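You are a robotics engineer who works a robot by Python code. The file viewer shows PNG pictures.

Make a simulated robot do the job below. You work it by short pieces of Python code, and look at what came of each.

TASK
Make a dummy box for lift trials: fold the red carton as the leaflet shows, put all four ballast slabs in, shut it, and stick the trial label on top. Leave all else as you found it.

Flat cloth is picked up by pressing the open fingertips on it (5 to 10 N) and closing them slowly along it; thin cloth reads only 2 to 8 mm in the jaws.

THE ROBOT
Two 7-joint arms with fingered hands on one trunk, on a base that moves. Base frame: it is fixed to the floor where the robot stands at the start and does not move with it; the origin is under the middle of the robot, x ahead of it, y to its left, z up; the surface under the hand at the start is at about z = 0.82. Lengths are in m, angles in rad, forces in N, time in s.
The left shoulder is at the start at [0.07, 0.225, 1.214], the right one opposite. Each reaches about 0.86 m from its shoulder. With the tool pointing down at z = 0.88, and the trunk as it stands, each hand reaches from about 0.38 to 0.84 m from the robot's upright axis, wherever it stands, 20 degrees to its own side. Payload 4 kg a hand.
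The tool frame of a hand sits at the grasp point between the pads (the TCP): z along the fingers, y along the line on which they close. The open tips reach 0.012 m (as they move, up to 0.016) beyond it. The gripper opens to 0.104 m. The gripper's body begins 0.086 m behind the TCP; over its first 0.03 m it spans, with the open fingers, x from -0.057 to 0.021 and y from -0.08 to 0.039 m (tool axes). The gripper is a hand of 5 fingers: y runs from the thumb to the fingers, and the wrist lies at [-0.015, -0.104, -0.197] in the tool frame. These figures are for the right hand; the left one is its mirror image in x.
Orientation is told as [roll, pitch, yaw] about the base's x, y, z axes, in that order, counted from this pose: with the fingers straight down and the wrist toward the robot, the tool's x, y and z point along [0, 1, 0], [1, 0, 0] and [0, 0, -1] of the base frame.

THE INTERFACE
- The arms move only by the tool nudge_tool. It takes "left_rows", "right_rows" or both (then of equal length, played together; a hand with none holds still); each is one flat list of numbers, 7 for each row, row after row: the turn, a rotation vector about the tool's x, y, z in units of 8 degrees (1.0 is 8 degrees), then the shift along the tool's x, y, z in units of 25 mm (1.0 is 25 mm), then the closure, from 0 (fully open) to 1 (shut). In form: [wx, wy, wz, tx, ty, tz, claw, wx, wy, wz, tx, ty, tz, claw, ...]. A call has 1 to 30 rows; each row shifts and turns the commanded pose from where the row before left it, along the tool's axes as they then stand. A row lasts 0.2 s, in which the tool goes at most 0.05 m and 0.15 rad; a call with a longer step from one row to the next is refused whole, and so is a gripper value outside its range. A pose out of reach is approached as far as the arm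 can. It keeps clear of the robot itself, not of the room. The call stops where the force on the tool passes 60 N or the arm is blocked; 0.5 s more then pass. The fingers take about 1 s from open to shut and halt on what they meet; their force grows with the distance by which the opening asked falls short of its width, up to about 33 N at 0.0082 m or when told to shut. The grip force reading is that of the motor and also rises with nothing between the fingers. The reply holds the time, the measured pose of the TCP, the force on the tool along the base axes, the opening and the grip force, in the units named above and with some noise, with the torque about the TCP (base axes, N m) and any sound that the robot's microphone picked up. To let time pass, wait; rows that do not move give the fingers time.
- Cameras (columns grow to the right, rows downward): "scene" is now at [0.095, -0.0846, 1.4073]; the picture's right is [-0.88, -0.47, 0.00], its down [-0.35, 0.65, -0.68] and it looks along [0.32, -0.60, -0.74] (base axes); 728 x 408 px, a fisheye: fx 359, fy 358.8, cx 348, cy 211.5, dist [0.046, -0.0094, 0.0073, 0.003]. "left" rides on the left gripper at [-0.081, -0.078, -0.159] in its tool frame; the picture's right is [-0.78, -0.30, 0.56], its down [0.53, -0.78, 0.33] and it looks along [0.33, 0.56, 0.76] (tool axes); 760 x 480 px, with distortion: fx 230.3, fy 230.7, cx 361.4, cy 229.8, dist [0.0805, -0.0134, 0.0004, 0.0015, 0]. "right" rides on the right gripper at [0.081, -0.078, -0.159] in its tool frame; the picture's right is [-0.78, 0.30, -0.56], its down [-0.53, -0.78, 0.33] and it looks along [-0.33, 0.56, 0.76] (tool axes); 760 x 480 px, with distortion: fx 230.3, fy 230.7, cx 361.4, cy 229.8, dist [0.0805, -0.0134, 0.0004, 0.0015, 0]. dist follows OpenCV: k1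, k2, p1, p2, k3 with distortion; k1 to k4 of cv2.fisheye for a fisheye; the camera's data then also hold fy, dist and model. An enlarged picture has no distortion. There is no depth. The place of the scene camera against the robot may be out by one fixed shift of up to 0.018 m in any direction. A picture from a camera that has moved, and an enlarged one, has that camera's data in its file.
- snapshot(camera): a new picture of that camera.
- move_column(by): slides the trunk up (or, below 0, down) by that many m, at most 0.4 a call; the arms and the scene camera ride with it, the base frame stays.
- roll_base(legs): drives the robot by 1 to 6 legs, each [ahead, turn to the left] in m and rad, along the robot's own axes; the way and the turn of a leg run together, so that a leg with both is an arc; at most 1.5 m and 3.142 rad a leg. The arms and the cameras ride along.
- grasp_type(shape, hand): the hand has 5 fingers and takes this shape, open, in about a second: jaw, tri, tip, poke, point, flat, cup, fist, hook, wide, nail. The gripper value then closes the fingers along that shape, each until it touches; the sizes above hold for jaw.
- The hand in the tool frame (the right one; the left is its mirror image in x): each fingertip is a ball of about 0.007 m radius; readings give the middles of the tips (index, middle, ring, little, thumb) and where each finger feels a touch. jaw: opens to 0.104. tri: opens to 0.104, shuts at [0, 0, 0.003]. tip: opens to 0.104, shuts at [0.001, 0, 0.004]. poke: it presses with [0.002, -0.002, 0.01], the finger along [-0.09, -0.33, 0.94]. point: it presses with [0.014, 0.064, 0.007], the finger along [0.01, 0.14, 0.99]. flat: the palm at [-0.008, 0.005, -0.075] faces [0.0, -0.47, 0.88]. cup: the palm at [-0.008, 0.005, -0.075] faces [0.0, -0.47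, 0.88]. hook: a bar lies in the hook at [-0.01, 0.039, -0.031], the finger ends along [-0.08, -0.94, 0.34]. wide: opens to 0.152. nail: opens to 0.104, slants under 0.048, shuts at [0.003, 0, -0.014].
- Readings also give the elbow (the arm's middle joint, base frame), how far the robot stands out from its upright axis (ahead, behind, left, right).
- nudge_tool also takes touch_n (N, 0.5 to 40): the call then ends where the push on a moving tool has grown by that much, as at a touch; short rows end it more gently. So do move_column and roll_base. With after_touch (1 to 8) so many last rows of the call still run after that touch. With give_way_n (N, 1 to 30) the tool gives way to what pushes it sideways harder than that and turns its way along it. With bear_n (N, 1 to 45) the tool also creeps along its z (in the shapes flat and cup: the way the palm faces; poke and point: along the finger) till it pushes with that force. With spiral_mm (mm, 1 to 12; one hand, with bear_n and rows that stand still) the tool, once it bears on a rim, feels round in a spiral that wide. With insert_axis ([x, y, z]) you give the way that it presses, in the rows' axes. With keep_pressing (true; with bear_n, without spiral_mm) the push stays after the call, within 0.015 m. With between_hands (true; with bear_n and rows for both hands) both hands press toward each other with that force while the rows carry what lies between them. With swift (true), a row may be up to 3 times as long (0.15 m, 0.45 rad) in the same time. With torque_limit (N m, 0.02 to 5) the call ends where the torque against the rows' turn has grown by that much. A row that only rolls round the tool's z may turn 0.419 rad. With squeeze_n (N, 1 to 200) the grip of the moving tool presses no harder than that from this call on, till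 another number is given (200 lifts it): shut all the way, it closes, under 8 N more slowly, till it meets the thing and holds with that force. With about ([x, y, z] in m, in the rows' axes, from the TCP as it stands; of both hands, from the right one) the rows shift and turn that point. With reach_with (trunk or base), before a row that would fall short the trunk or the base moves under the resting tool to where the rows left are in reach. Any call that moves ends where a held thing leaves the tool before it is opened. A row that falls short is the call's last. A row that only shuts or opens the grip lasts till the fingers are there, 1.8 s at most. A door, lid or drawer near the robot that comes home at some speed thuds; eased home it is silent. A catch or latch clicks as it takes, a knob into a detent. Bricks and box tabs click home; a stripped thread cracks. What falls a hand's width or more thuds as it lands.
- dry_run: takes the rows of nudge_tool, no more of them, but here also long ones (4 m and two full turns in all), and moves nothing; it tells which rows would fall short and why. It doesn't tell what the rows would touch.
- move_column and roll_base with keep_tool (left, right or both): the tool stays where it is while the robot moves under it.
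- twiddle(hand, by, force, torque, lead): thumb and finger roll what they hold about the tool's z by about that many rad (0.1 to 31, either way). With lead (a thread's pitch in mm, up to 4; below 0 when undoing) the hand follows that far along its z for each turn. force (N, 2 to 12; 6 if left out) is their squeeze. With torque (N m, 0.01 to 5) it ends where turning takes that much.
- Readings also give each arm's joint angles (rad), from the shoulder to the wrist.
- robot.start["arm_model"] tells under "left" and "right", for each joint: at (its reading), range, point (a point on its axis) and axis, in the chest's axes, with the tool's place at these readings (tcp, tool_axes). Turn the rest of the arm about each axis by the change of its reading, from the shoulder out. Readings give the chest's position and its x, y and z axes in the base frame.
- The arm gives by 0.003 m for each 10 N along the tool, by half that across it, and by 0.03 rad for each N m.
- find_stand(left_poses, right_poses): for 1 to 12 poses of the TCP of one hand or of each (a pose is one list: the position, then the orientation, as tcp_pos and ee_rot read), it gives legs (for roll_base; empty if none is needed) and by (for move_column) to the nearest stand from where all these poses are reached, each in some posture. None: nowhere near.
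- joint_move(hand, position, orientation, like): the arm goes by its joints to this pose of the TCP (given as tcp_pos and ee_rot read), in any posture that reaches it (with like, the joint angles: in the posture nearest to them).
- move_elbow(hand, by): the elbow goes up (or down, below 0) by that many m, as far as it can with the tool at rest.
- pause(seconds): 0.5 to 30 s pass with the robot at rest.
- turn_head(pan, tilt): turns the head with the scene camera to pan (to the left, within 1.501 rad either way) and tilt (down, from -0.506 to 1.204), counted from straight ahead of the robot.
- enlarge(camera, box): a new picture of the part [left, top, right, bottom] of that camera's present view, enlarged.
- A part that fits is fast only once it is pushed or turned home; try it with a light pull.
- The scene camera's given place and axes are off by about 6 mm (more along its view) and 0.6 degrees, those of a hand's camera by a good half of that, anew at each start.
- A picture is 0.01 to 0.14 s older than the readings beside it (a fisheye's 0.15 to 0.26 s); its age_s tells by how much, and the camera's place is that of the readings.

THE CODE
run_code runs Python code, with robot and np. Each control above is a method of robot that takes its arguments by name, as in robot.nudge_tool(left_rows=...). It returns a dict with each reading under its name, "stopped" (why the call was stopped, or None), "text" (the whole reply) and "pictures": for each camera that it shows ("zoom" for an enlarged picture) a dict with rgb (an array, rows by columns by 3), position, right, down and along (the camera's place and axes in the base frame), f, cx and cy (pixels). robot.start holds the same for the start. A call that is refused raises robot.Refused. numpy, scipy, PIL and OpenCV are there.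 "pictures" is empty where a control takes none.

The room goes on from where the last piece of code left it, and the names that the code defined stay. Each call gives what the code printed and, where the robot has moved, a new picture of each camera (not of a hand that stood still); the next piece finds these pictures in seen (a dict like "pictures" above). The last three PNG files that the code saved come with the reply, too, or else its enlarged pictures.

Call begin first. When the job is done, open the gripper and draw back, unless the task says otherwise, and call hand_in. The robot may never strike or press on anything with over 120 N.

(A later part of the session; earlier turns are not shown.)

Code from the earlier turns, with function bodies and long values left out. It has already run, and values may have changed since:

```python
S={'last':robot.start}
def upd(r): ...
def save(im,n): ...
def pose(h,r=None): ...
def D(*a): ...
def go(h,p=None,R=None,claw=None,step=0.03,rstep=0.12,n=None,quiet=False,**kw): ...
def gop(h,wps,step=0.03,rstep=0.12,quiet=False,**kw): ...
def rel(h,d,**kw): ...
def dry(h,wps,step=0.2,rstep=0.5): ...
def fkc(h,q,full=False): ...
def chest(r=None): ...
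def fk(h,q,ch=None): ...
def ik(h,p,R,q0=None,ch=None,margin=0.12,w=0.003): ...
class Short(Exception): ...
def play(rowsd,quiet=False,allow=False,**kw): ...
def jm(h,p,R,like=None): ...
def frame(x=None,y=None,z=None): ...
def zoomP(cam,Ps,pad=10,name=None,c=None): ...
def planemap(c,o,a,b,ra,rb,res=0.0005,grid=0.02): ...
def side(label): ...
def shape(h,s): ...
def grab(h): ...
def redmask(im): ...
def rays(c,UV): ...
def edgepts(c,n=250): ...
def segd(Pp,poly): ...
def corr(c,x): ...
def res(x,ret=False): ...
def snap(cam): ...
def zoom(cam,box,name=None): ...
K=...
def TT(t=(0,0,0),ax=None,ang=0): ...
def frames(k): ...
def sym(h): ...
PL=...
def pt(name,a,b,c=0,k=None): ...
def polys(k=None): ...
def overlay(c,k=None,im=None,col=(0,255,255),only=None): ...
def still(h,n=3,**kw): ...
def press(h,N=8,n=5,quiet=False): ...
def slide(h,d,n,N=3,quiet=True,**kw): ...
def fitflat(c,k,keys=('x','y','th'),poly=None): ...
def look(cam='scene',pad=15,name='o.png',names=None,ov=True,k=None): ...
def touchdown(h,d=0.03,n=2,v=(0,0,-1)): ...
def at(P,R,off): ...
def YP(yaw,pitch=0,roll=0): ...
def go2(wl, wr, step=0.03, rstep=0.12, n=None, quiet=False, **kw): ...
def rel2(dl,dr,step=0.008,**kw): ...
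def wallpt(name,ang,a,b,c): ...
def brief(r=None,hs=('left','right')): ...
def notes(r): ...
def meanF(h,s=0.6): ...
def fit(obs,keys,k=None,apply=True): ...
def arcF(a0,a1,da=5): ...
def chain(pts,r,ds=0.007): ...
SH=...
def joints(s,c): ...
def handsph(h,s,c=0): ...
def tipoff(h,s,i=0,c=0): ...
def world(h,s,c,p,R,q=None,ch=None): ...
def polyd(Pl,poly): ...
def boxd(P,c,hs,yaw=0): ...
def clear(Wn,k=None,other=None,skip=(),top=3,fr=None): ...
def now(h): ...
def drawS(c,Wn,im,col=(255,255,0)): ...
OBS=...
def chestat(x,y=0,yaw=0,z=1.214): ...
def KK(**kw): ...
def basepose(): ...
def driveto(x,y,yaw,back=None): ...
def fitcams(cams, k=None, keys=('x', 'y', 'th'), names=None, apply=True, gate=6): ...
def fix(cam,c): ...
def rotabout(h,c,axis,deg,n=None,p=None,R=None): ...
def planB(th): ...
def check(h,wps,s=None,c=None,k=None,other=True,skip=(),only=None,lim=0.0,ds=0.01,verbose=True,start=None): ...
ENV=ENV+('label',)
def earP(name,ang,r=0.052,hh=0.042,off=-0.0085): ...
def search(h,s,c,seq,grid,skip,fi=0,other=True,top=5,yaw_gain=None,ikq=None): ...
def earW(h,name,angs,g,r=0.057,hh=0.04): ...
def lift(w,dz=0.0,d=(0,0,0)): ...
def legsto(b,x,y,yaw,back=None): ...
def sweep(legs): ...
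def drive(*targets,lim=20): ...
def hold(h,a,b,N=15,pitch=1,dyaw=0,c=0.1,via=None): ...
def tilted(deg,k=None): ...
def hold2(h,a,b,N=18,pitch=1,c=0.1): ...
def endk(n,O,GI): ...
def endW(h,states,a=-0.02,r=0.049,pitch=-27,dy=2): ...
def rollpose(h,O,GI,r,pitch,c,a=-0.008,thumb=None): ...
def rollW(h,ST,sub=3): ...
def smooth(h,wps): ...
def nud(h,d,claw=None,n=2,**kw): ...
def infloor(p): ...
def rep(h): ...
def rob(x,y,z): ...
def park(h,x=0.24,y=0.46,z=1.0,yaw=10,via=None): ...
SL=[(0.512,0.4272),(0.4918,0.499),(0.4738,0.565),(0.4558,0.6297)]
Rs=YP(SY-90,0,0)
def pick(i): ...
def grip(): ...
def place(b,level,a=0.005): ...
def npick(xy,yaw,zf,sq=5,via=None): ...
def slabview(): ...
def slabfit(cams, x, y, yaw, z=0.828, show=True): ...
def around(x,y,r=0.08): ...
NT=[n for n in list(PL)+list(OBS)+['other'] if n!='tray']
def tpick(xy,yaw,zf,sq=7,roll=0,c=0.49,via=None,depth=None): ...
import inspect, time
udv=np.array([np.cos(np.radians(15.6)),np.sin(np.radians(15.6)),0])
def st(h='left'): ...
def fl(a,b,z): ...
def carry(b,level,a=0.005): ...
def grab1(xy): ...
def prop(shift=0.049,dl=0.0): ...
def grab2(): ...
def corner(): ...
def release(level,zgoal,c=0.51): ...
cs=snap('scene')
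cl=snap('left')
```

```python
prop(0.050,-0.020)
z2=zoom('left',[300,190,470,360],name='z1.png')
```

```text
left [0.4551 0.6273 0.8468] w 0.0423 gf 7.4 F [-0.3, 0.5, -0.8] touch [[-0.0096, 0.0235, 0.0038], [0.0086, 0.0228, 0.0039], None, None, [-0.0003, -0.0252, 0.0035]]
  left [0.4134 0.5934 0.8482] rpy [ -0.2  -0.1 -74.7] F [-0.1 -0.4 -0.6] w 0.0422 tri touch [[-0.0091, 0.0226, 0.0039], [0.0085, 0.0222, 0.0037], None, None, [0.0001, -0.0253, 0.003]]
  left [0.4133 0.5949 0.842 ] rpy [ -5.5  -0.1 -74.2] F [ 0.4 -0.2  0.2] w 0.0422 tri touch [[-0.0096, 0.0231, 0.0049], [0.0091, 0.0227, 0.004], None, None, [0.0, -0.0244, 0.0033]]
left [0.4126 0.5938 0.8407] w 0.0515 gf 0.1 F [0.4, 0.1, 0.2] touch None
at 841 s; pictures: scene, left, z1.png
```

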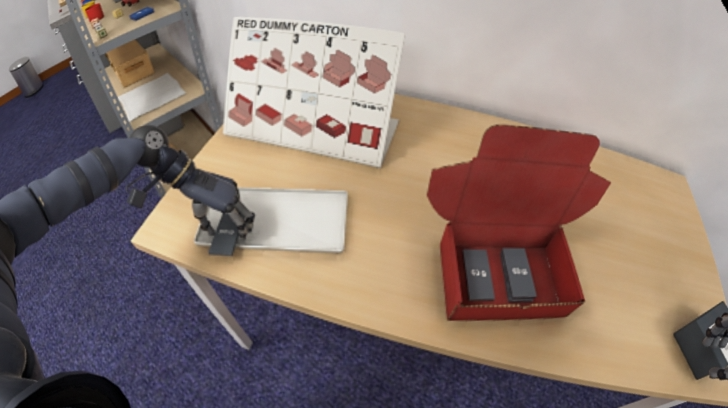

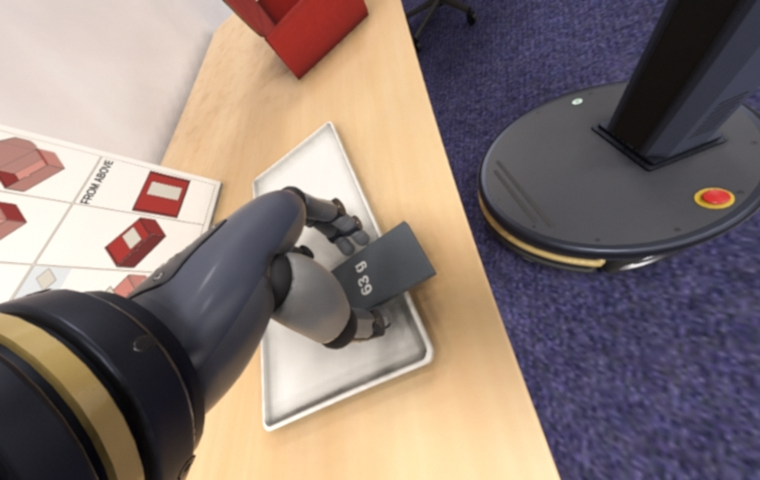

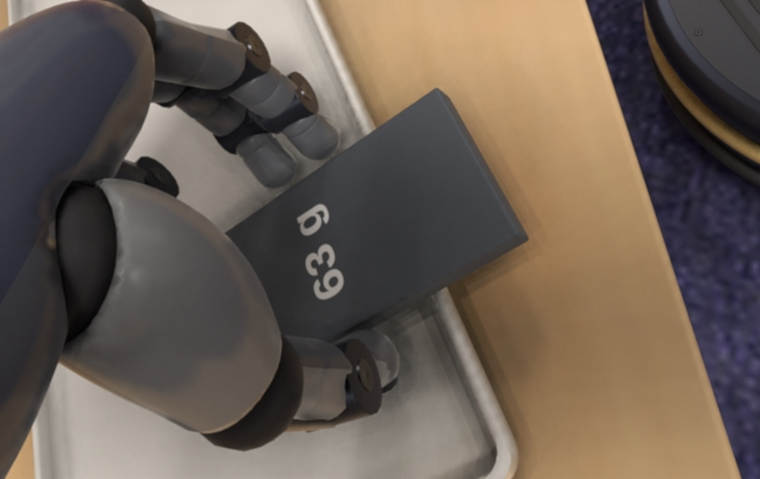

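```python
nud('left',udv*0.002,n=1)
grab2()
zoom('left',[300,190,470,360],name='z1.png')
gop('left',[(np.array([0.44,0.55,0.856]),Rs,None),(np.array([0.45,0.40,0.856]),Rs,None),(fl(-0.0,0.283,0.85),Rs,None)],step=0.014)
corner(); st()
```

```text
left [0.4149 0.5951 0.8352] w 0.0524 gf 0.1 F [-0.7, 0.2, 0.0] touch [None, [0.0131, 0.0317, 0.0121], None, None, None]
left [0.4153 0.5949 0.8354] w 0.0418 gf 9.7 F [0.3, 0.0, 1.0] touch [[-0.0092, 0.023, 0.0043], [0.0088, 0.025, 0.0055], None, None, [-0.0001, -0.0257, 0.0029]]
  left [0.4141 0.5951 0.8561] rpy [ -0.1  -0.2 -74.3] F [-0.2  0.4 -0.3] w 0.0423 tri touch [[-0.0095, 0.0232, 0.0036], [0.0093, 0.0238, 0.0042], None, None, [-0.0004, -0.025, 0.0039]]
  left [0.4108 0.3382 0.8487] rpy [  0.3   0.1 -74.2] F [ 0.8 -0.8 -1.1] w 0.0423 tri touch [[-0.0091, 0.023, 0.004], [0.0086, 0.0226, 0.0049], None, None, [0.0004, -0.0247, 0.0029]]
left [0.4108 0.3382 0.8487] w 0.0423 gf 9.8 F [0.4, -1.1, -1.1] touch [[-0.0091, 0.023, 0.004], [0.0086, 0.0226, 0.0049], None, None, [0.0004, -0.0247, 0.0029]]
at 851 s; pictures: scene, left, z1.png, z2.png
```

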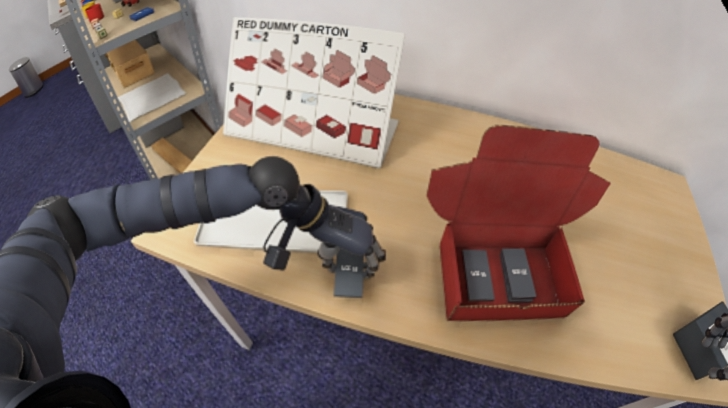

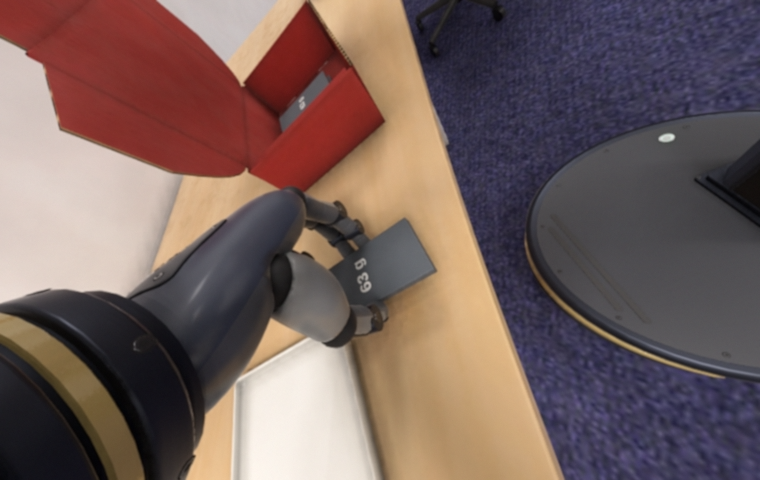

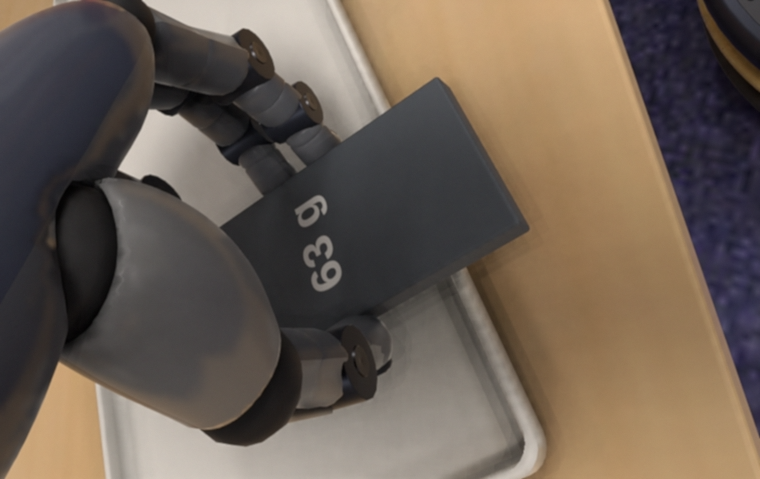

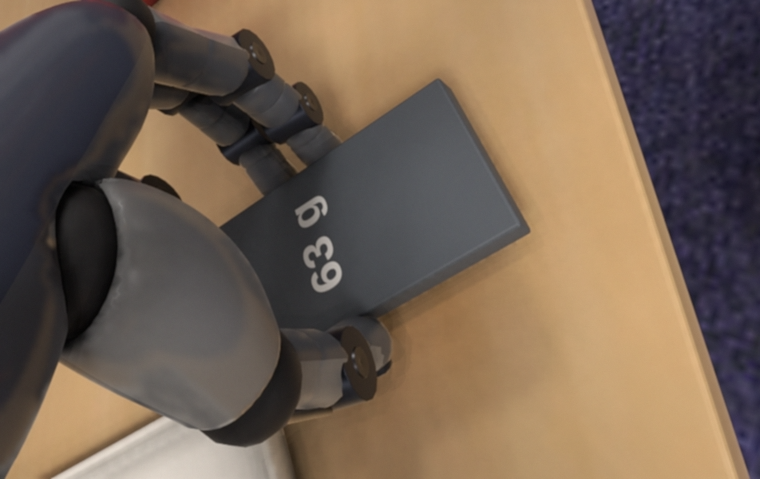

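```python
carry(0.044,1,a=0.007)
assert S['last']['left_width']>0.039
release(1,0.8405)
gop('left',[(fl(-0.03,0.22,0.94),Rs,None),(np.array([0.38,0.42,0.98]),Rs,None)],step=0.04)
z=zoomP('scene',[fl(-0.08,0.12,0.82),fl(-0.08,-0.12,0.82),fl(0.08,0.12,0.92),fl(0.08,-0.12,0.92)],name='z.png')
look('scene')
```

```text
left [0.4272 0.259  0.9131] rpy [ -0.3   0.1 -74.3] F [-0.6  0.5 -0.6] w 0.0423 tri touch [[-0.009, 0.0236, 0.0037], [0.0091, 0.0233, 0.0037], None, None, [0.0006, -0.0249, 0.0026]]
left [0.4272 0.259  0.9131] w 0.0423 gf 9.8 F [-0.3, 0.7, -0.6] touch [[-0.009, 0.0236, 0.0037], [0.0091, 0.0233, 0.0037], None, None, [0.0006, -0.0249, 0.0026]]
  left [0.4745 0.1106 0.9157] rpy [  0.2   0.2 -74.5] F [-0.7  0.3 -0.5] w 0.0423 tri touch [[-0.0086, 0.0227, 0.0042], [0.0084, 0.0228, 0.0044], None, None, [0.0006, -0.025, 0.0028]]
  left [0.4815 0.1103 0.8582] rpy [  0.1   0.2 -74.5] F [ 0.6  0.5 -0.9] w 0.0418 tri touch [[-0.0092, 0.0227, 0.0036], [0.0089, 0.0227, 0.0042], None, None, [0.0012, -0.0244, 0.0029]]
left [0.4815 0.1103 0.8582] w 0.0418 gf 10.5 F [0.7, 0.2, -0.9] touch [[-0.0092, 0.0227, 0.0036], [0.0089, 0.0227, 0.0042], None, None, [0.0012, -0.0244, 0.0029]]
left [0.4818 0.1104 0.8413] w 0.0422 gf 10.3 F [0.2, -0.7, -0.8] touch [[-0.0088, 0.0235, 0.0043], [0.0091, 0.023, 0.0036], None, None, [-0.0002, -0.0251, 0.0031]]
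left [0.4817 0.1104 0.8415] w 0.05 gf 0.1 F [0.0, 0.3, -0.6] touch None
  left [0.4743 0.1085 0.9258] rpy [ -0.4  -0.3 -74.3] F [ 0.9 -0.7  0.3] w 0.05 tri touch None
  left [0.381  0.4204 0.9787] rpy [  0.1   0.  -74.8] F [-0.3 -0.   0.6] w 0.05 tri touch None
at 865 s; pictures: scene, left, z.png, o.png
```

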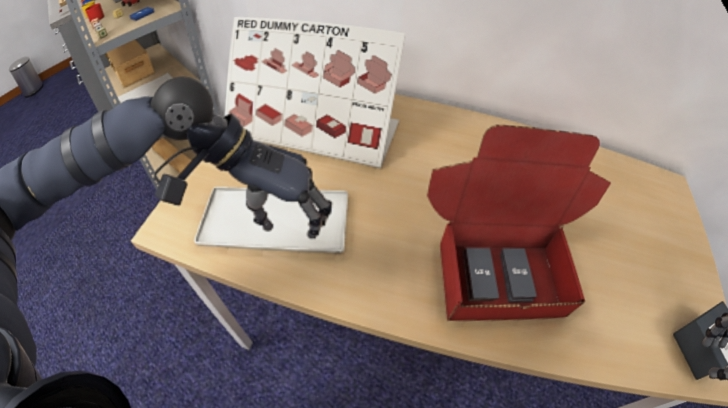

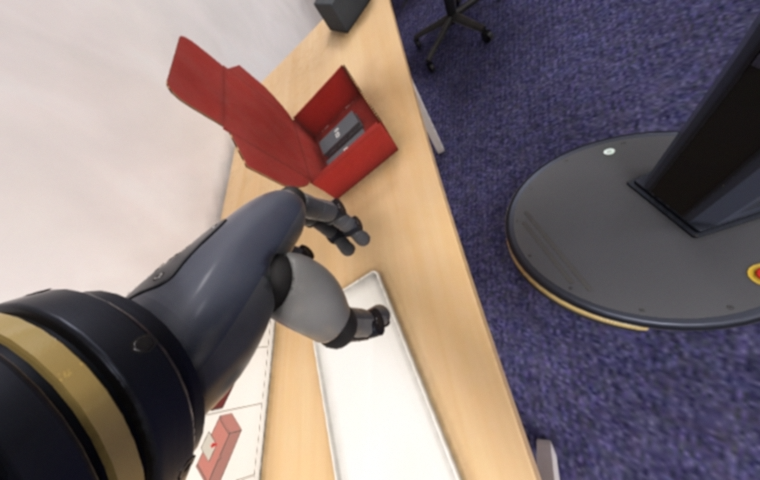

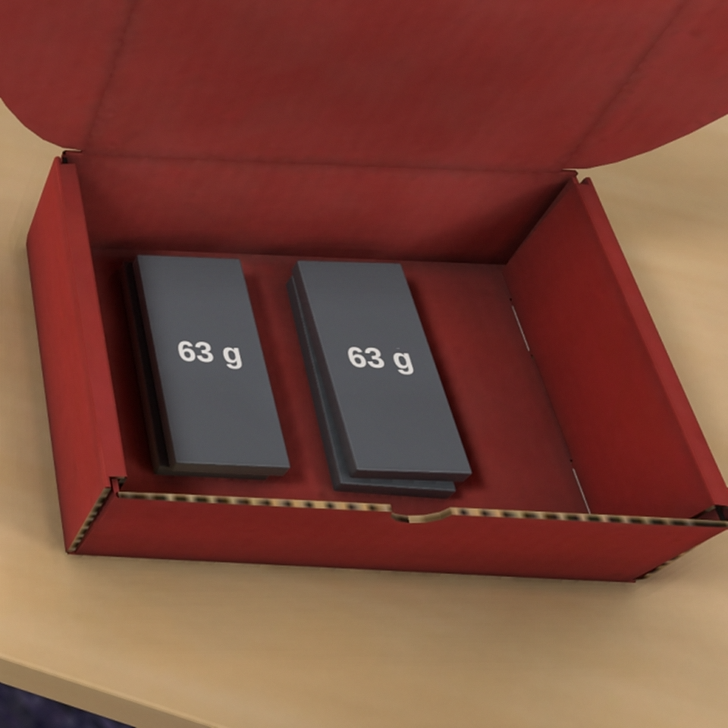

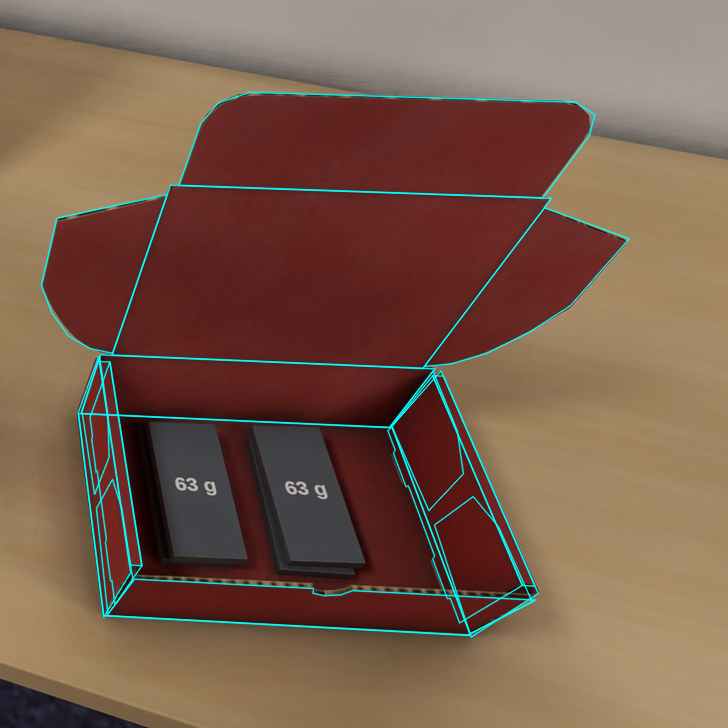

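```python
np.set_printoptions(precision=4,suppress=True,linewidth=160)
for n_ in ['floor','B','L','T','WL','WR','F','GL','IL','OL']:
    print(n_, np.array(PL[n_]).round(4).tolist())
fr=frames(K)
for n_ in ['floor','B','L','T','WL','WR','F','GL','IL']:
    f_=fr[n_]; print(n_, type(f_))
    o=pt(n_,0,0); print('  o',infloor(o),'a',infloor(pt(n_,1,0))-infloor(o),'b',infloor(pt(n_,0,1))-infloor(o),'c',infloor(pt(n_,0,0,1))-infloor(o))
print(SH.keys())
hs=handsph('right','point',0) if len(inspect.signature(handsph).parameters)==3 else None
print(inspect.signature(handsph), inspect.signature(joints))
print(type(hs), hs if hs is None else [type(x) for x in hs])
print(OBS, ENV, NT)
c=zoomP('scene',[pt('L',0,0.17),pt('L',0,-0.17),pt('L',0.22,0.17),pt('L',0.22,-0.17)])
o=pt('L',0,0); ea=pt('L',1,0)-o; eb=pt('L',0,1)-o
im=planemap(c,o,-eb,ea,(-0.18,0.18),(-0.02,0.23),res=0.0004,grid=0.02)
save(im,'pm.png')
```

```text
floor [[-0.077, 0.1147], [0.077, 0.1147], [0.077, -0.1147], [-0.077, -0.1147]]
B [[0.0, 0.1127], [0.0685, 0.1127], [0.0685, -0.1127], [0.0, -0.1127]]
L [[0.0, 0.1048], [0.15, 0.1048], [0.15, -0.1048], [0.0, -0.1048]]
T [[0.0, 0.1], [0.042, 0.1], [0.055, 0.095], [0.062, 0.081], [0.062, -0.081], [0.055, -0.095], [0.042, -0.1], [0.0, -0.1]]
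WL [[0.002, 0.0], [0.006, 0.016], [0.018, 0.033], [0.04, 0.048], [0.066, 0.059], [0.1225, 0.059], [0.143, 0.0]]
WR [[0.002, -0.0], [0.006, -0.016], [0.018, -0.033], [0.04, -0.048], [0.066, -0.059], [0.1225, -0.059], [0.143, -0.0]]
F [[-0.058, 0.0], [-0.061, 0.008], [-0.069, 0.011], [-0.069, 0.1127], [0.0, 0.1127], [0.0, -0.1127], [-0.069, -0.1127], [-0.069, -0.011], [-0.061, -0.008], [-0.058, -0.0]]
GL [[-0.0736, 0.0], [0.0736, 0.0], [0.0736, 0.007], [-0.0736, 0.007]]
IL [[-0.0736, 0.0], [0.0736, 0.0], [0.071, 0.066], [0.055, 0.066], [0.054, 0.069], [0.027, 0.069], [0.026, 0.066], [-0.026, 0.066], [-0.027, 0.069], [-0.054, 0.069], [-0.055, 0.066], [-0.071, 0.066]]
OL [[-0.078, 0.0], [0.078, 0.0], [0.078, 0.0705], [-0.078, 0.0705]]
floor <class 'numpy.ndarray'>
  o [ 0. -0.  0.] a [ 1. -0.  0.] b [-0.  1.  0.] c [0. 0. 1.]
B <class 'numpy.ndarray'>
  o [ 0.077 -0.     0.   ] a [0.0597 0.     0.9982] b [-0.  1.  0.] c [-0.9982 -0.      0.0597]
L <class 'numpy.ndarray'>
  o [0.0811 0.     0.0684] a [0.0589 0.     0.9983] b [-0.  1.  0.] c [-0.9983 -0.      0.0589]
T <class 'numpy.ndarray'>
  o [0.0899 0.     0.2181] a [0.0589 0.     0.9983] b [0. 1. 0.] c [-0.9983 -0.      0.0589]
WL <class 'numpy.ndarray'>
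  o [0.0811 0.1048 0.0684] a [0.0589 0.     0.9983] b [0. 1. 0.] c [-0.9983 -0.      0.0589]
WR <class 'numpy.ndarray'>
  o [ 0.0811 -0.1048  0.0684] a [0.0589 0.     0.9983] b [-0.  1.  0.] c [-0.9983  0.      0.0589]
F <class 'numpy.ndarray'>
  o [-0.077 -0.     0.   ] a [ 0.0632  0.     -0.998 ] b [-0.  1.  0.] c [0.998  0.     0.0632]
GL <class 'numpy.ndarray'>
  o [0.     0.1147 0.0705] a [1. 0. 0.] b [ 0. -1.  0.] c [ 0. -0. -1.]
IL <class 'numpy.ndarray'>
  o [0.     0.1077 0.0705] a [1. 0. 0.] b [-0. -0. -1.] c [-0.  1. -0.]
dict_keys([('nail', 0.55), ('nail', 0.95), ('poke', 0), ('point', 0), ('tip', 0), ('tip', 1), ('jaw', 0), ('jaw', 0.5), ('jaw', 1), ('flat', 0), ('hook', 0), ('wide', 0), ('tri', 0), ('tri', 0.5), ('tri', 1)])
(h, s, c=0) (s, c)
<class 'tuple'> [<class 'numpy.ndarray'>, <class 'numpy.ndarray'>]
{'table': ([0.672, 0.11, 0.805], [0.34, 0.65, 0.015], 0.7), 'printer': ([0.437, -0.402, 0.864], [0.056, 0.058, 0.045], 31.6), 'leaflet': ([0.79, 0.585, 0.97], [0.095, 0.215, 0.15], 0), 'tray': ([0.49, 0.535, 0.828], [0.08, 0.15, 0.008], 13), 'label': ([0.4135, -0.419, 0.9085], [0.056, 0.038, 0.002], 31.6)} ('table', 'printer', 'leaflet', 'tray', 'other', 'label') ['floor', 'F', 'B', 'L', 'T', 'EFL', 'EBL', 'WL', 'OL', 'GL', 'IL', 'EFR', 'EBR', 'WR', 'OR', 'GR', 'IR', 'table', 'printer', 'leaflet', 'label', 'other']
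at 865 s; pictures: pm.png
```

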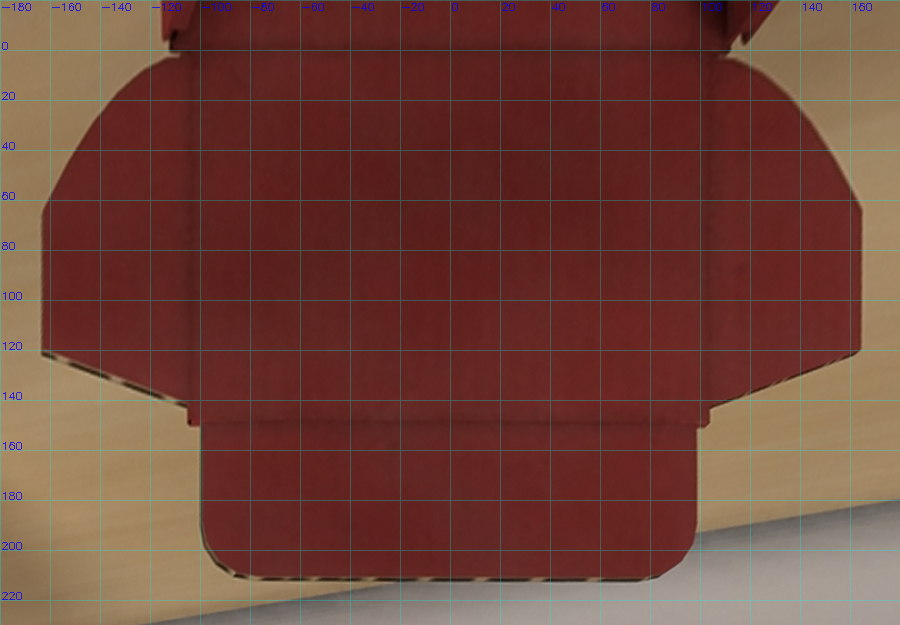

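```python
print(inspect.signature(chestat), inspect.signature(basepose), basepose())
print(chest())
def axes(k=None):
    k=k or K; t=np.radians(k['th']); return np.array([np.cos(t),np.sin(t),0]),np.array([-np.sin(t),np.cos(t),0]),np.array([0,0,1.])
U,V,UP=axes()
def tuckpose(T,lag,b=0.0,r=0.052,k=None):
    k=k or K
    U,V,UP=axes(k)
    al=np.radians(T+k['L']+k['B']-90); ah=al-np.radians(lag)
    d=lambda a:-np.sin(a)*U+np.cos(a)*UP
    n=lambda a:np.cos(a)*U+np.sin(a)*UP
    R=np.column_stack([np.cross(n(ah),-d(ah)),n(ah),-d(ah)])
    P=pt('L',0.15,b,0,k)+r*d(al)
    return P-R@np.array([0,0,0.004]),R
def flatpose(h,W,gam,pit,s=0.095,over=0.035,k=None,off=0.0):
    k=k or K; U,V,UP=axes(k)
    sg=1 if h=='left' else -1
    nm='WL' if h=='left' else 'WR'
    kk=dict(k); kk[nm]=W
    E=pt(nm,s,sg*0.059,0,kk)
    inn=-sg*V; g=np.radians(gam); p_=np.radians(pit)
    fh=np.cos(g)*U+np.sin(g)*inn; n=np.cos(g)*inn-np.sin(g)*U
    f=np.cos(p_)*fh-np.sin(p_)*UP
    M=np.column_stack([np.cross(f,n),f,n])
    Mt=np.column_stack([[1,0,0],[0,0.882,0.471],[0,-0.471,0.882]])
    R=M@Mt.T
    tip=tipoff(h,'flat',1,0)
    cpt=tip-Mt[:,1]*over+Mt[:,2]*(0.008+off)
    return E-R@cpt,R
print(joints('flat',0))
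print(tipoff('right','flat',1,0),tipoff('right','point',0,0),tipoff('left','point',0,0))
```

```text
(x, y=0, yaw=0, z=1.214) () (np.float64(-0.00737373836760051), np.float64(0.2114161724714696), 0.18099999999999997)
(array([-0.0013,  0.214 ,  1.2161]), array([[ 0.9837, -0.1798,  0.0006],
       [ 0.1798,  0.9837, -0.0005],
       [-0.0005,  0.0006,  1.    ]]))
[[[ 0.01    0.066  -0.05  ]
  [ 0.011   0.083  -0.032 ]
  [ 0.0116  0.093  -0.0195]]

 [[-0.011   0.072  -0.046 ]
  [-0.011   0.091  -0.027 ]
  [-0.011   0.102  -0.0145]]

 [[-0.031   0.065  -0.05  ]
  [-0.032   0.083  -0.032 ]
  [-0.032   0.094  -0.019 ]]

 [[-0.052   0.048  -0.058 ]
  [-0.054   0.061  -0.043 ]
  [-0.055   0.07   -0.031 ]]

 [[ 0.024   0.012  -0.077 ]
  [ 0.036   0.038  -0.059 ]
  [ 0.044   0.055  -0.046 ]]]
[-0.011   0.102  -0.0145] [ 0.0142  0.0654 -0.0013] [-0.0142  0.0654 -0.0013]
at 865 s; pictures: none, as the robot has not moved
```

```python
import inspect
p_,R_=tuckpose(0,0)
print(ik('right',p_,R_))
def pointpose(h,L,W,pit,yawin,s=0.11,w=0.03,k=None,roll=0):
    k=k or K; U,V,UP=axes(k)
    sg=1 if h=='left' else -1
    nm='WL' if h=='left' else 'WR'
    kk=dict(k); kk[nm]=W; kk['L']=L
    C=pt(nm,s,sg*w,-(0.0073+0.0012),kk)
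    R=YP(k['th']-sg*yawin,pit,roll*sg)
    return C-R@tipoff(h,'point',0,0),R
print(YP(0,30,0)@np.array([0,0,1]), YP(0,0,30)@np.array([0,0,1]), YP(30,0,0)@np.array([0,1,0]))
```

```text
(array([ 1.678 ,  0.9812, -1.4427,  1.9404,  1.2553, -1.3717,  0.8856]), np.float64(6.45183583158162e-05), np.float64(0.0006006973561996917))
[-0.5    0.    -0.866] [ 0.     0.5   -0.866] [0.866 0.5   0.   ]
at 865 s; pictures: none, as the robot has not moved
```

```python
def iktest(h,poses,ch):
    q=None; worst=0; qs=[]
    for (p,R) in poses:
        q,e1,e2=ik(h,p,R,q0=q,ch=ch); worst=max(worst,e1*1000+e2*100); qs.append(q)
    return round(worst,1),qs
for dist in (0.46,0.50,0.54,0.58):
  for zc in (1.214,1.32):
    bx,by=np.array([K['x'],K['y']])-dist*U[:2]
    ch=chestat(bx,by,np.radians(K['th']),zc)
    o=[]
    for h in ('right','left'):
        o.append(iktest(h,[tuckpose(T,T*0.2) for T in (0,25,50,75,102)],ch)[0])
    for pit in (10,30):
        o.append(iktest('right',[flatpose('right',W,20-W*0.2,pit) for W in (0,45,90)],ch)[0])
    for pit,yi in ((-30,60),(-45,40),(-10,80)):
        o.append(iktest('right',[pointpose('right',L,95,pit,yi) for L in (0,30,60)],ch)[0])
    print(dist,zc,o)
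print(chestat(0,0,0.3))
```

```text
0.46 1.214 [np.float64(0.2), np.float64(104.5), np.float64(0.1), np.float64(0.3), np.float64(0.2), np.float64(0.3), np.float64(0.2)]
0.46 1.32 [np.float64(0.2), np.float64(0.1), np.float64(0.4), np.float64(0.3), np.float64(0.3), np.float64(0.1), np.float64(0.2)]
0.5 1.214 [np.float64(0.2), np.float64(0.2), np.float64(0.1), np.float64(0.2), np.float64(0.2), np.float64(0.3), np.float64(0.3)]
0.5 1.32 [np.float64(0.2), np.float64(0.1), np.float64(0.4), np.float64(2.5), np.float64(0.3), np.float64(0.1), np.float64(0.3)]
0.54 1.214 [np.float64(0.2), np.float64(0.1), np.float64(0.5), np.float64(0.2), np.float64(0.2), np.float64(0.1), np.float64(0.4)]
0.54 1.32 [np.float64(0.2), np.float64(0.1), np.float64(0.4), np.float64(0.2), np.float64(0.3), np.float64(0.2), np.float64(0.5)]
0.58 1.214 [np.float64(4.5), np.float64(0.1), np.float64(0.2), np.float64(0.2), np.float64(0.3), np.float64(0.4), np.float64(0.9)]
0.58 1.32 [np.float64(1.8), np.float64(0.1), np.float64(0.5), np.float64(0.3), np.float64(0.4), np.float64(0.3), np.float64(4.6)]
(array([0.   , 0.   , 1.214]), array([[ 1.    , -0.0052,  0.    ],
       [ 0.0052,  1.    ,  0.    ],
       [ 0.    ,  0.    ,  1.    ]]))
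at 865 s; pictures: none, as the robot has not moved
```

```python
for dist in (0.48,0.52,0.56):
  for zc in (1.214,1.29):
    bx,by=np.array([K['x'],K['y']])-dist*U[:2]
    ch=chestat(bx,by,K['th'],zc)
    o=[]
    for h in ('right','left'):
        o.append(iktest(h,[tuckpose(T,T*0.2) for T in (0,25,50,75,102)],ch)[0])
    for pit in (10,30):
        o.append(iktest('right',[flatpose('right',W,20-W*0.2,pit) for W in (0,45,90)],ch)[0])
    for pit,yi in ((-30,60),(-45,40),(-10,80)):
        o.append(iktest('right',[pointpose('right',L,95,pit,yi) for L in (0,30,60)],ch)[0])
    print(dist,zc,np.array(o),bx,by)
```

```text
0.48 1.214 [0.2 0.1 0.4 6.2 0.2 0.3 0.2] 0.024684200785900168 -0.0628668899520283
0.48 1.29 [0.2 0.1 0.3 3.8 0.3 0.2 0.2] 0.024684200785900168 -0.0628668899520283
0.52 1.214 [0.2 0.1 0.5 0.3 0.2 0.3 0.2] -0.013819347096447832 -0.07370556147909926
0.52 1.29 [0.2 0.1 0.3 0.4 0.3 0.1 0.2] -0.013819347096447832 -0.07370556147909926
0.56 1.214 [0.2 0.1 0.5 0.3 0.2 0.3 0.3] -0.05232289497879583 -0.08454423300617026
0.56 1.29 [0.2 0.1 0.4 6.  0.3 0.1 0.3] -0.05232289497879583 -0.08454423300617026
at 865 s; pictures: none, as the robot has not moved
```

```python
park('left',x=0.25,y=0.46,z=1.02)
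park('right',x=0.25,y=0.50,z=1.02)
bx,by=np.array([K['x'],K['y']])-0.52*U[:2]
drive((-0.22,0.17,None),(bx-0.2*U[0],by-0.2*U[1],None),(bx,by,K['th']))
print(basepose())
upd(robot.turn_head(pan=0.0,tilt=0.8))
look('scene')
```

```text
check left ik -8.9 [(140.2, 'middleT', 'tray'), (149.0, 'indexT', 'table'), (172.8, 'middle', 'WL'), (226.3, 'middle', 'L')]
Traceback (most recent call last):
  File "code141", line 1, in <module>
    park('left',x=0.25,y=0.46,z=1.02)
    ~~~~^^^^^^^^^^^^^^^^^^^^^^^^^^^^^
  File "code95", line 6, in park
    s=1 if h=='left' else -1;w=(via or [])+[(rob(x,s*y,z),D(0,0,np.degrees(basepose()[2])+s*yaw))];assert check(h,w,lim=10);gop(h,w,quiet=True)
                                                                                                          ~~~~~^^^^^^^^^^^^
AssertionError
at 865 s; pictures: none, as the robot has not moved
```

```python
hd=np.degrees(basepose()[2])
for (x,y,z,yw) in [(0.30,0.46,1.0,10),(0.32,0.42,1.0,-20),(0.30,0.44,1.0,-30)]:
    w=[(rob(x,y,z),D(0,0,hd+yw))]
    print((x,y,z,yw),check('left',w,lim=10))
```

```text
check left ik -0.0 [(139.3, 'middleT', 'tray'), (148.5, 'indexT', 'table'), (172.5, 'middle', 'WL'), (226.2, 'middle', 'L')]
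(0.3, 0.46, 1.0, 10) True
check left ik -0.0 [(139.5, 'middleT', 'tray'), (148.6, 'indexT', 'table'), (172.5, 'middle', 'WL'), (226.2, 'middle', 'L')]
(0.32, 0.42, 1.0, -20) True
check left ik -0.0 [(139.6, 'middleT', 'tray'), (148.6, 'indexT', 'table'), (172.9, 'middle', 'WL'), (226.5, 'middle', 'L')]
(0.3, 0.44, 1.0, -30) True
at 865 s; pictures: none, as the robot has not moved
```

```python
park('left',x=0.30,y=0.46,z=1.0)
bx,by=np.array([K['x'],K['y']])-0.52*U[:2]
drive((-0.22,0.17,None),(bx-0.2*U[0],by-0.2*U[1],None),(bx,by,K['th']))
print(basepose())
upd(robot.turn_head(pan=0.0,tilt=0.8))
look('scene')
```

```text
check left ik -0.0 [(139.3, 'middleT', 'tray'), (148.5, 'indexT', 'table'), (172.5, 'middle', 'WL'), (226.2, 'middle', 'L')]
sweep (73.2, 'indexT', 'label') [[0.0, 0.01], [-0.22, 0.0], [0.0, 1.42], [-0.3, 0.0], [0.0, -1.34], [0.2, 0.0]]
base -0.004 -0.067 16.2 None
(np.float64(-0.0037624608802958666), np.float64(-0.06715656250973723), 0.283)
at 881 s; pictures: scene, right, left, o.png
```

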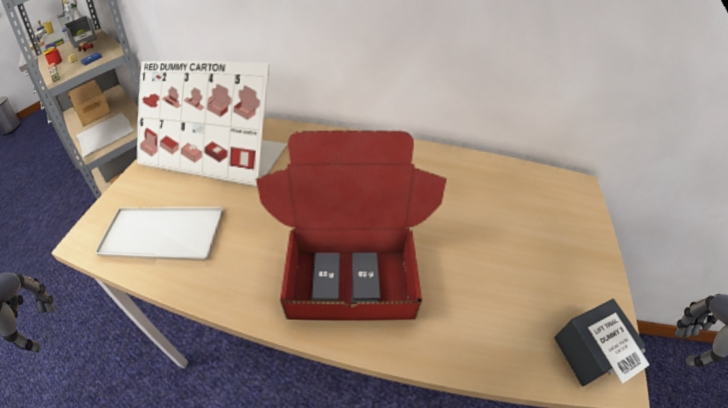

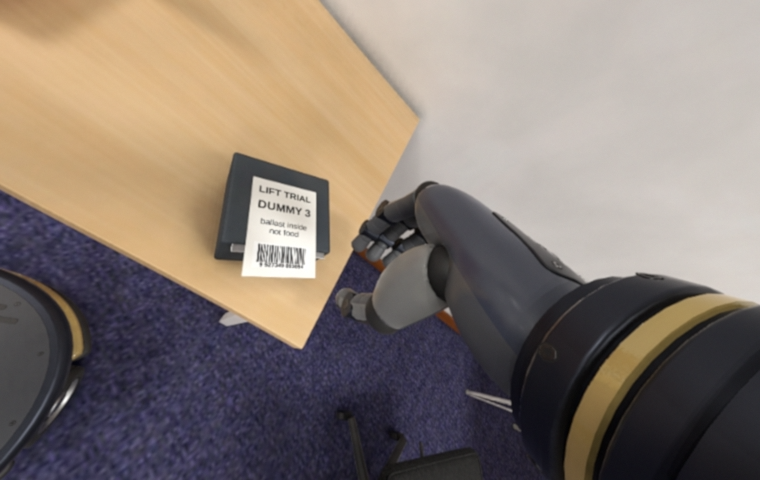

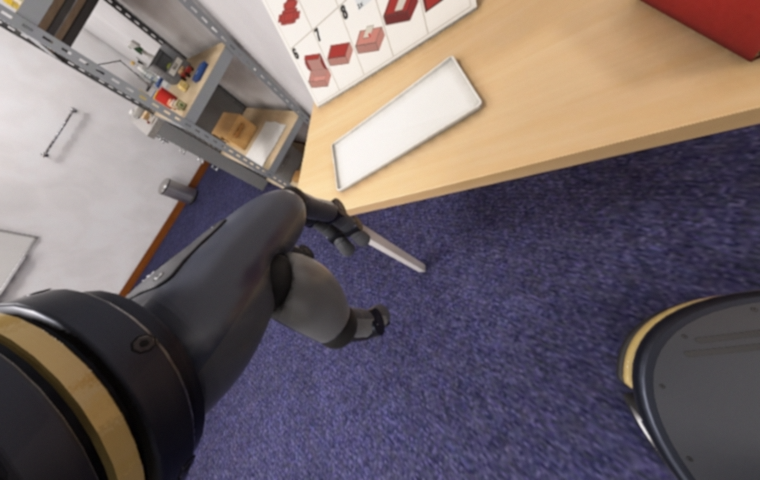

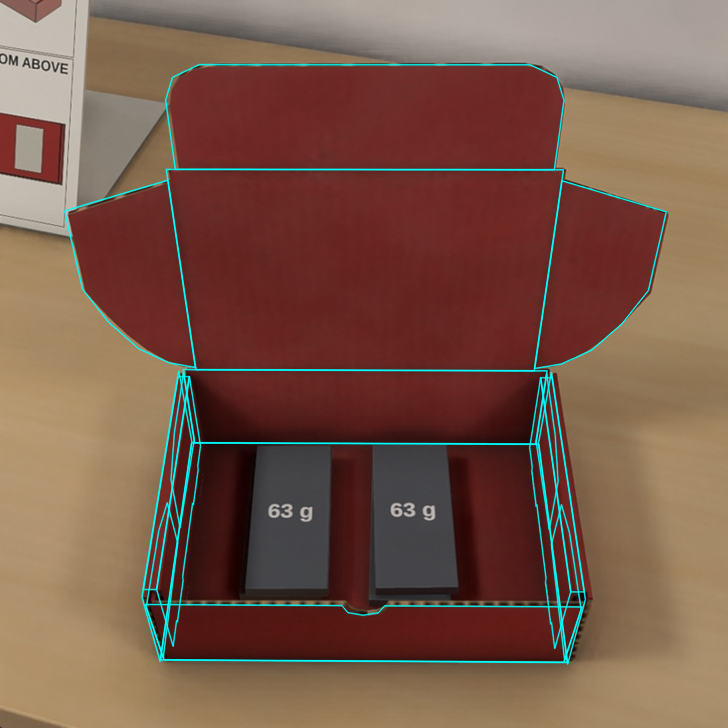

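```python
c=zoomP('scene',[pt('L',0.22,0.17),pt('L',0.22,-0.17),pt('floor',-0.09,0.15),pt('floor',-0.09,-0.15)])
fitcams([c],keys=('x','y','th','L','F'))
print(K)
look('scene')
z=zoomP('scene',[fl(-0.09,-0.07,0.82),fl(-0.09,-0.13,0.82),fl(0.09,-0.07,0.90),fl(0.09,-0.13,0.90)],name='z1.png')
z=zoomP('scene',[fl(-0.09,0.07,0.82),fl(-0.09,0.13,0.82),fl(0.09,0.07,0.90),fl(0.09,0.13,0.90)],name='z2.png')
```

```text
{'x': 0.487, 'y': 0.0658, 'th': 15.7539, 'L': -0.2747, 'F': 155.9778} med 0.78
{'x': 0.4870365317630485, 'y': 0.06578724514273089, 'th': 15.753905246146163, 'F': 155.97775994027734, 'B': 86.57610427564498, 'EFL': 90, 'EFR': 90, 'EBL': 90, 'EBR': 90, 'L': -0.2746548887976331, 'WL': 0, 'WR': 0, 'T': 0, 'OL': 90, 'OR': 90, 'GL': 90, 'GR': 90.0, 'IL': 90, 'IR': 90.0, 'ry': 0, 'dz': 0}
at 881 s; pictures: o.png, z1.png, z2.png
```

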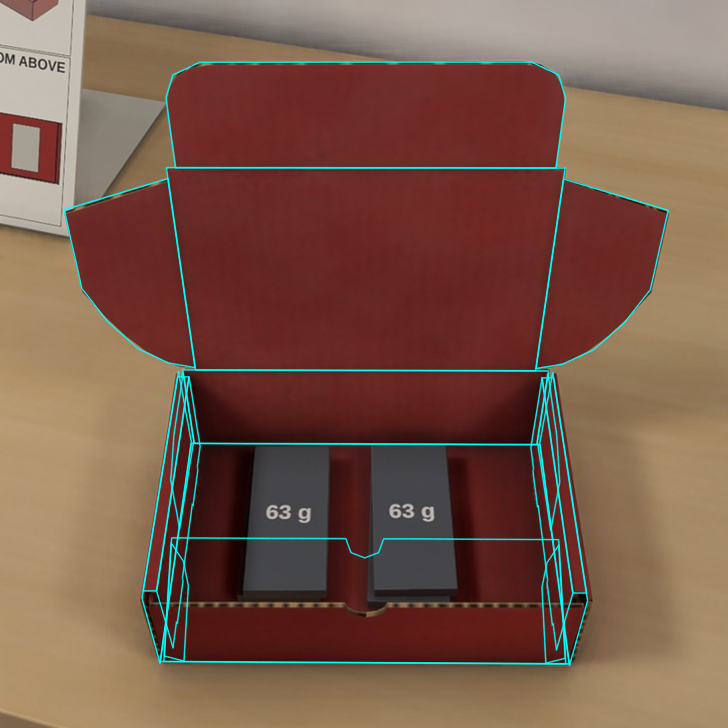

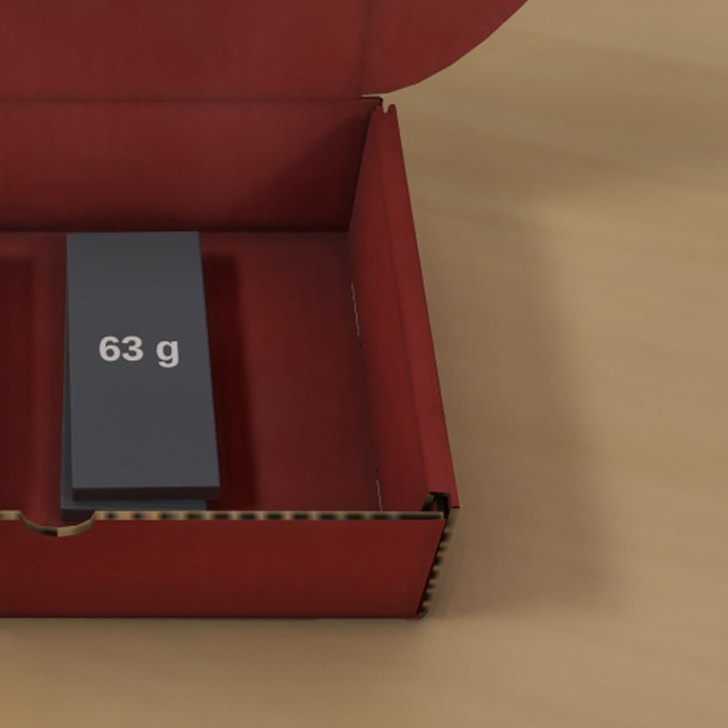

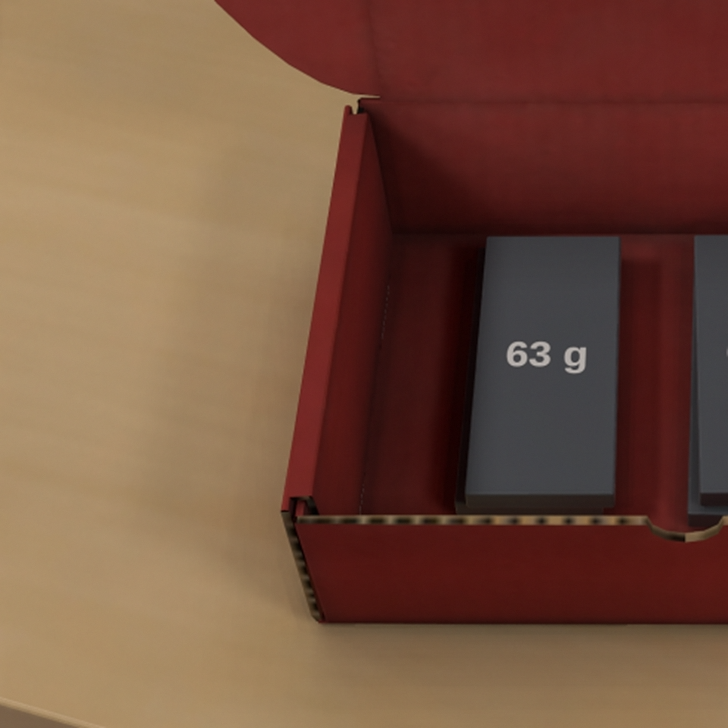

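```python
K['F']=86.6
U,V,UP=axes()
p0,R0t=tuckpose(0,0)
appr=[(np.array([0.36,-0.40,1.12]),D(0,0,K['th'])),(p0+UP*0.05-V*0.12-U*0.03,R0t),(p0+UP*0.045,R0t),(p0,R0t)]
print(check('right',appr,s='tri',c=0.6))
for T,lag in [(0,0),(30,5),(60,12),(90,20),(103,25),(103,35)]:
    p,R=tuckpose(T,lag)
    print(T,lag,clear(world('right','tri',1.0,p,R),KK(T=T),top=5))
print(joints('tri',1.0))
```

```text
check right ik -57.9 [(19.0, 'indexT', 'T'), (50.9, 'indexT', 'L'), (79.5, 'indexT', 'label'), (81.5, 'indexT', 'printer')]
False
0 0 [(-1.3, 'indexT', 'T'), (44.2, 'indexT', 'L'), (104.4, 'middleT', 'WR'), (105.3, 'indexT', 'WL'), (193.8, 'indexT', 'B')]
30 5 [(-1.3, 'indexT', 'T'), (43.6, 'middleT', 'L'), (103.9, 'middleT', 'WR'), (104.8, 'indexT', 'WL'), (187.0, 'thumbT', 'B')]
60 12 [(-1.5, 'indexT', 'T'), (42.7, 'middleT', 'L'), (102.4, 'middleT', 'WR'), (103.3, 'indexT', 'WL'), (169.7, 'thumbT', 'B')]
90 20 [(-1.7, 'indexT', 'T'), (41.7, 'middleT', 'L'), (100.4, 'middleT', 'WR'), (101.3, 'indexT', 'WL'), (120.7, 'wrist', 'F')]
103 25 [(-2.0, 'middleT', 'T'), (40.9, 'middleT', 'L'), (86.1, 'wrist', 'F'), (99.4, 'middleT', 'WR'), (100.3, 'indexT', 'WL')]
103 35 [(-3.2, 'thumbT', 'T'), (39.7, 'middleT', 'L'), (98.9, 'middleT', 'WR'), (99.8, 'indexT', 'WL'), (115.2, 'wrist', 'F')]
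[[[ 0.008  0.026 -0.034]
  [ 0.008  0.017 -0.011]
  [ 0.008  0.007  0.004]]

 [[-0.009  0.036 -0.03 ]
  [-0.009  0.023 -0.007]
  [-0.009  0.007  0.004]]

 [[-0.028  0.028 -0.035]
  [-0.026  0.    -0.039]
  [-0.025 -0.007 -0.055]]

 [[-0.044  0.022 -0.045]
  [-0.04  -0.001 -0.047]
  [-0.036 -0.008 -0.062]]

 [[ 0.002 -0.03  -0.05 ]
  [ 0.001 -0.019 -0.017]
  [ 0.    -0.008  0.003]]]
at 881 s; pictures: none, as the robot has not moved
```

```python
for h,sg in (('right',-1),('left',1)):
    q=np.array(S['last'][h+'_joint angles'])
    print(h,q,pose(h)[0])
    appr=[(rob(0.40,sg*0.36,1.08),D(0,0,K['th'])),(p0+UP*0.045+sg*V*0.15-U*0.06,R0t),(p0+UP*0.045,R0t),(p0,R0t)]+[tuckpose(T,T*0.22) for T in (25,50,75,103)]
    for (p,R) in appr:
        q,e1,e2=ik(h,p,R,q0=q); print('  ',p.round(3),q.round(2),round(e1*1000,1),round(e2,3))
    print(dry(h,appr))
print(robot.start['arm_model']['right'])
```

```text
right [ 0.984  2.395 -1.504  2.297  1.576 -0.394  0.143] [ 0.3783 -0.4963  0.9925]
   [ 0.481 -0.301  1.08 ] [ 1.25  1.7  -1.04  2.37  1.33 -1.2   0.76] 0.1 0.001
   [ 0.561 -0.069  1.14 ] [ 1.61  0.74 -1.22  1.9   1.19 -1.66  1.07] 0.0 0.0
   [0.578 0.091 1.14 ] [ 1.66  0.27 -1.31  1.46  1.09 -1.63  1.12] 0.0 0.0
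   [0.578 0.091 1.095] [ 1.59  0.29 -1.35  1.51  1.03 -1.58  1.16] 0.0 0.0
   [0.555 0.085 1.091] [ 1.54  0.38 -1.43  1.87  0.67 -1.59  1.43] 0.0 0.0
   [0.536 0.08  1.078] [ 1.48  0.39 -1.61  2.08  0.2  -1.69  1.63] 0.0 0.0
   [0.524 0.076 1.058] [ 1.41  0.35 -1.87  2.1  -0.3  -1.82  1.79] 0.0 0.0
   [0.521 0.075 1.032] [ 1.21  0.3  -2.    1.88 -0.86 -1.89  1.85] 0.0 0.0
every row is in reach
right fingertips at the last pose, as now bent (base frame): [[0.635, -0.077, 1.054], [0.633, -0.094, 1.053], [0.627, -0.11, 1.055], [0.613, -0.124, 1.06], [0.622, -0.081, 1.007]]
None
left [ 1.117  2.25  -1.433  2.436  1.203 -0.635  0.625] [0.1493 0.453  1.0002]
   [0.28 0.39 1.08] [ 1.31  1.7  -1.09  2.36  1.34 -1.2   0.72] 0.0 0.0
   [0.479 0.219 1.14 ] [ 1.65  0.71 -1.27  1.88  1.2  -1.64  1.09] 0.0 0.0
   [0.578 0.091 1.14 ] [ 1.69  0.23 -1.35  1.43  1.11 -1.6   1.13] 0.0 0.0
   [0.578 0.091 1.095] [ 1.62  0.25 -1.39  1.47  1.06 -1.55  1.17] 0.0 0.0
   [0.555 0.085 1.091] [ 1.58  0.33 -1.47  1.84  0.69 -1.57  1.45] 0.0 0.0
   [0.536 0.08  1.078] [ 1.52  0.34 -1.65  2.05  0.23 -1.68  1.67] 0.0 0.0
   [0.524 0.076 1.058] [ 1.45  0.29 -1.9   2.07 -0.25 -1.83  1.83] 0.0 0.0
   [0.521 0.075 1.032] [ 1.22  0.25 -2.01  1.85 -0.84 -1.89  1.85] 0.0 0.0
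every row is in reach
left fingertips at the last pose, as now bent (base frame): [[0.634, -0.092, 1.064], [0.637, -0.074, 1.064], [0.572, -0.049, 1.039], [0.568, -0.037, 1.039], [0.62, -0.081, 1.0]]
None
{'at': [-0.09529, 2.55795, -0.56741, 2.14641, 0.22218, 0.09006, 2.13017], 'range': [[-1.15192, 2.96706], [-0.40143, 2.56563], [-2.56563, 2.56563], [0.03491, 2.51327], [-2.86234, 2.86234], [-2.00713, 2.00713], [-3.00197, 3.00197]], 'point': [[0.0698, -0.1548, 0.0001], [0.0698, -0.2248, 0.0001], [0.0776, -0.2793, 0.0824], [0.1122, -0.4155, 0.2668], [0.1856, -0.4372, 0.2006], [0.32, -0.4533, 0.039], [0.3531, -0.4533, -0.0049]], 'axis': [[0.0, -1.0, 0.0002], [-0.9955, 0.0, 0.095], [0.0793, -0.5509, 0.8308], [0.5791, 0.7038, 0.4114], [0.6375, -0.0764, -0.7667], [0.6768, 0.531, 0.5099], [0.6018, -0.0003, -0.7986]], 'slides': [False, False, False, False, False, False, False], 'tcp': [0.4244, -0.4384, -0.1583], 'tool_axes': [[-0.0001, 1.0, -0.0004], [1.0, 0.0001, 0.0], [0.0, -0.0004, -1.0]]}
at 881 s; pictures: scene
```

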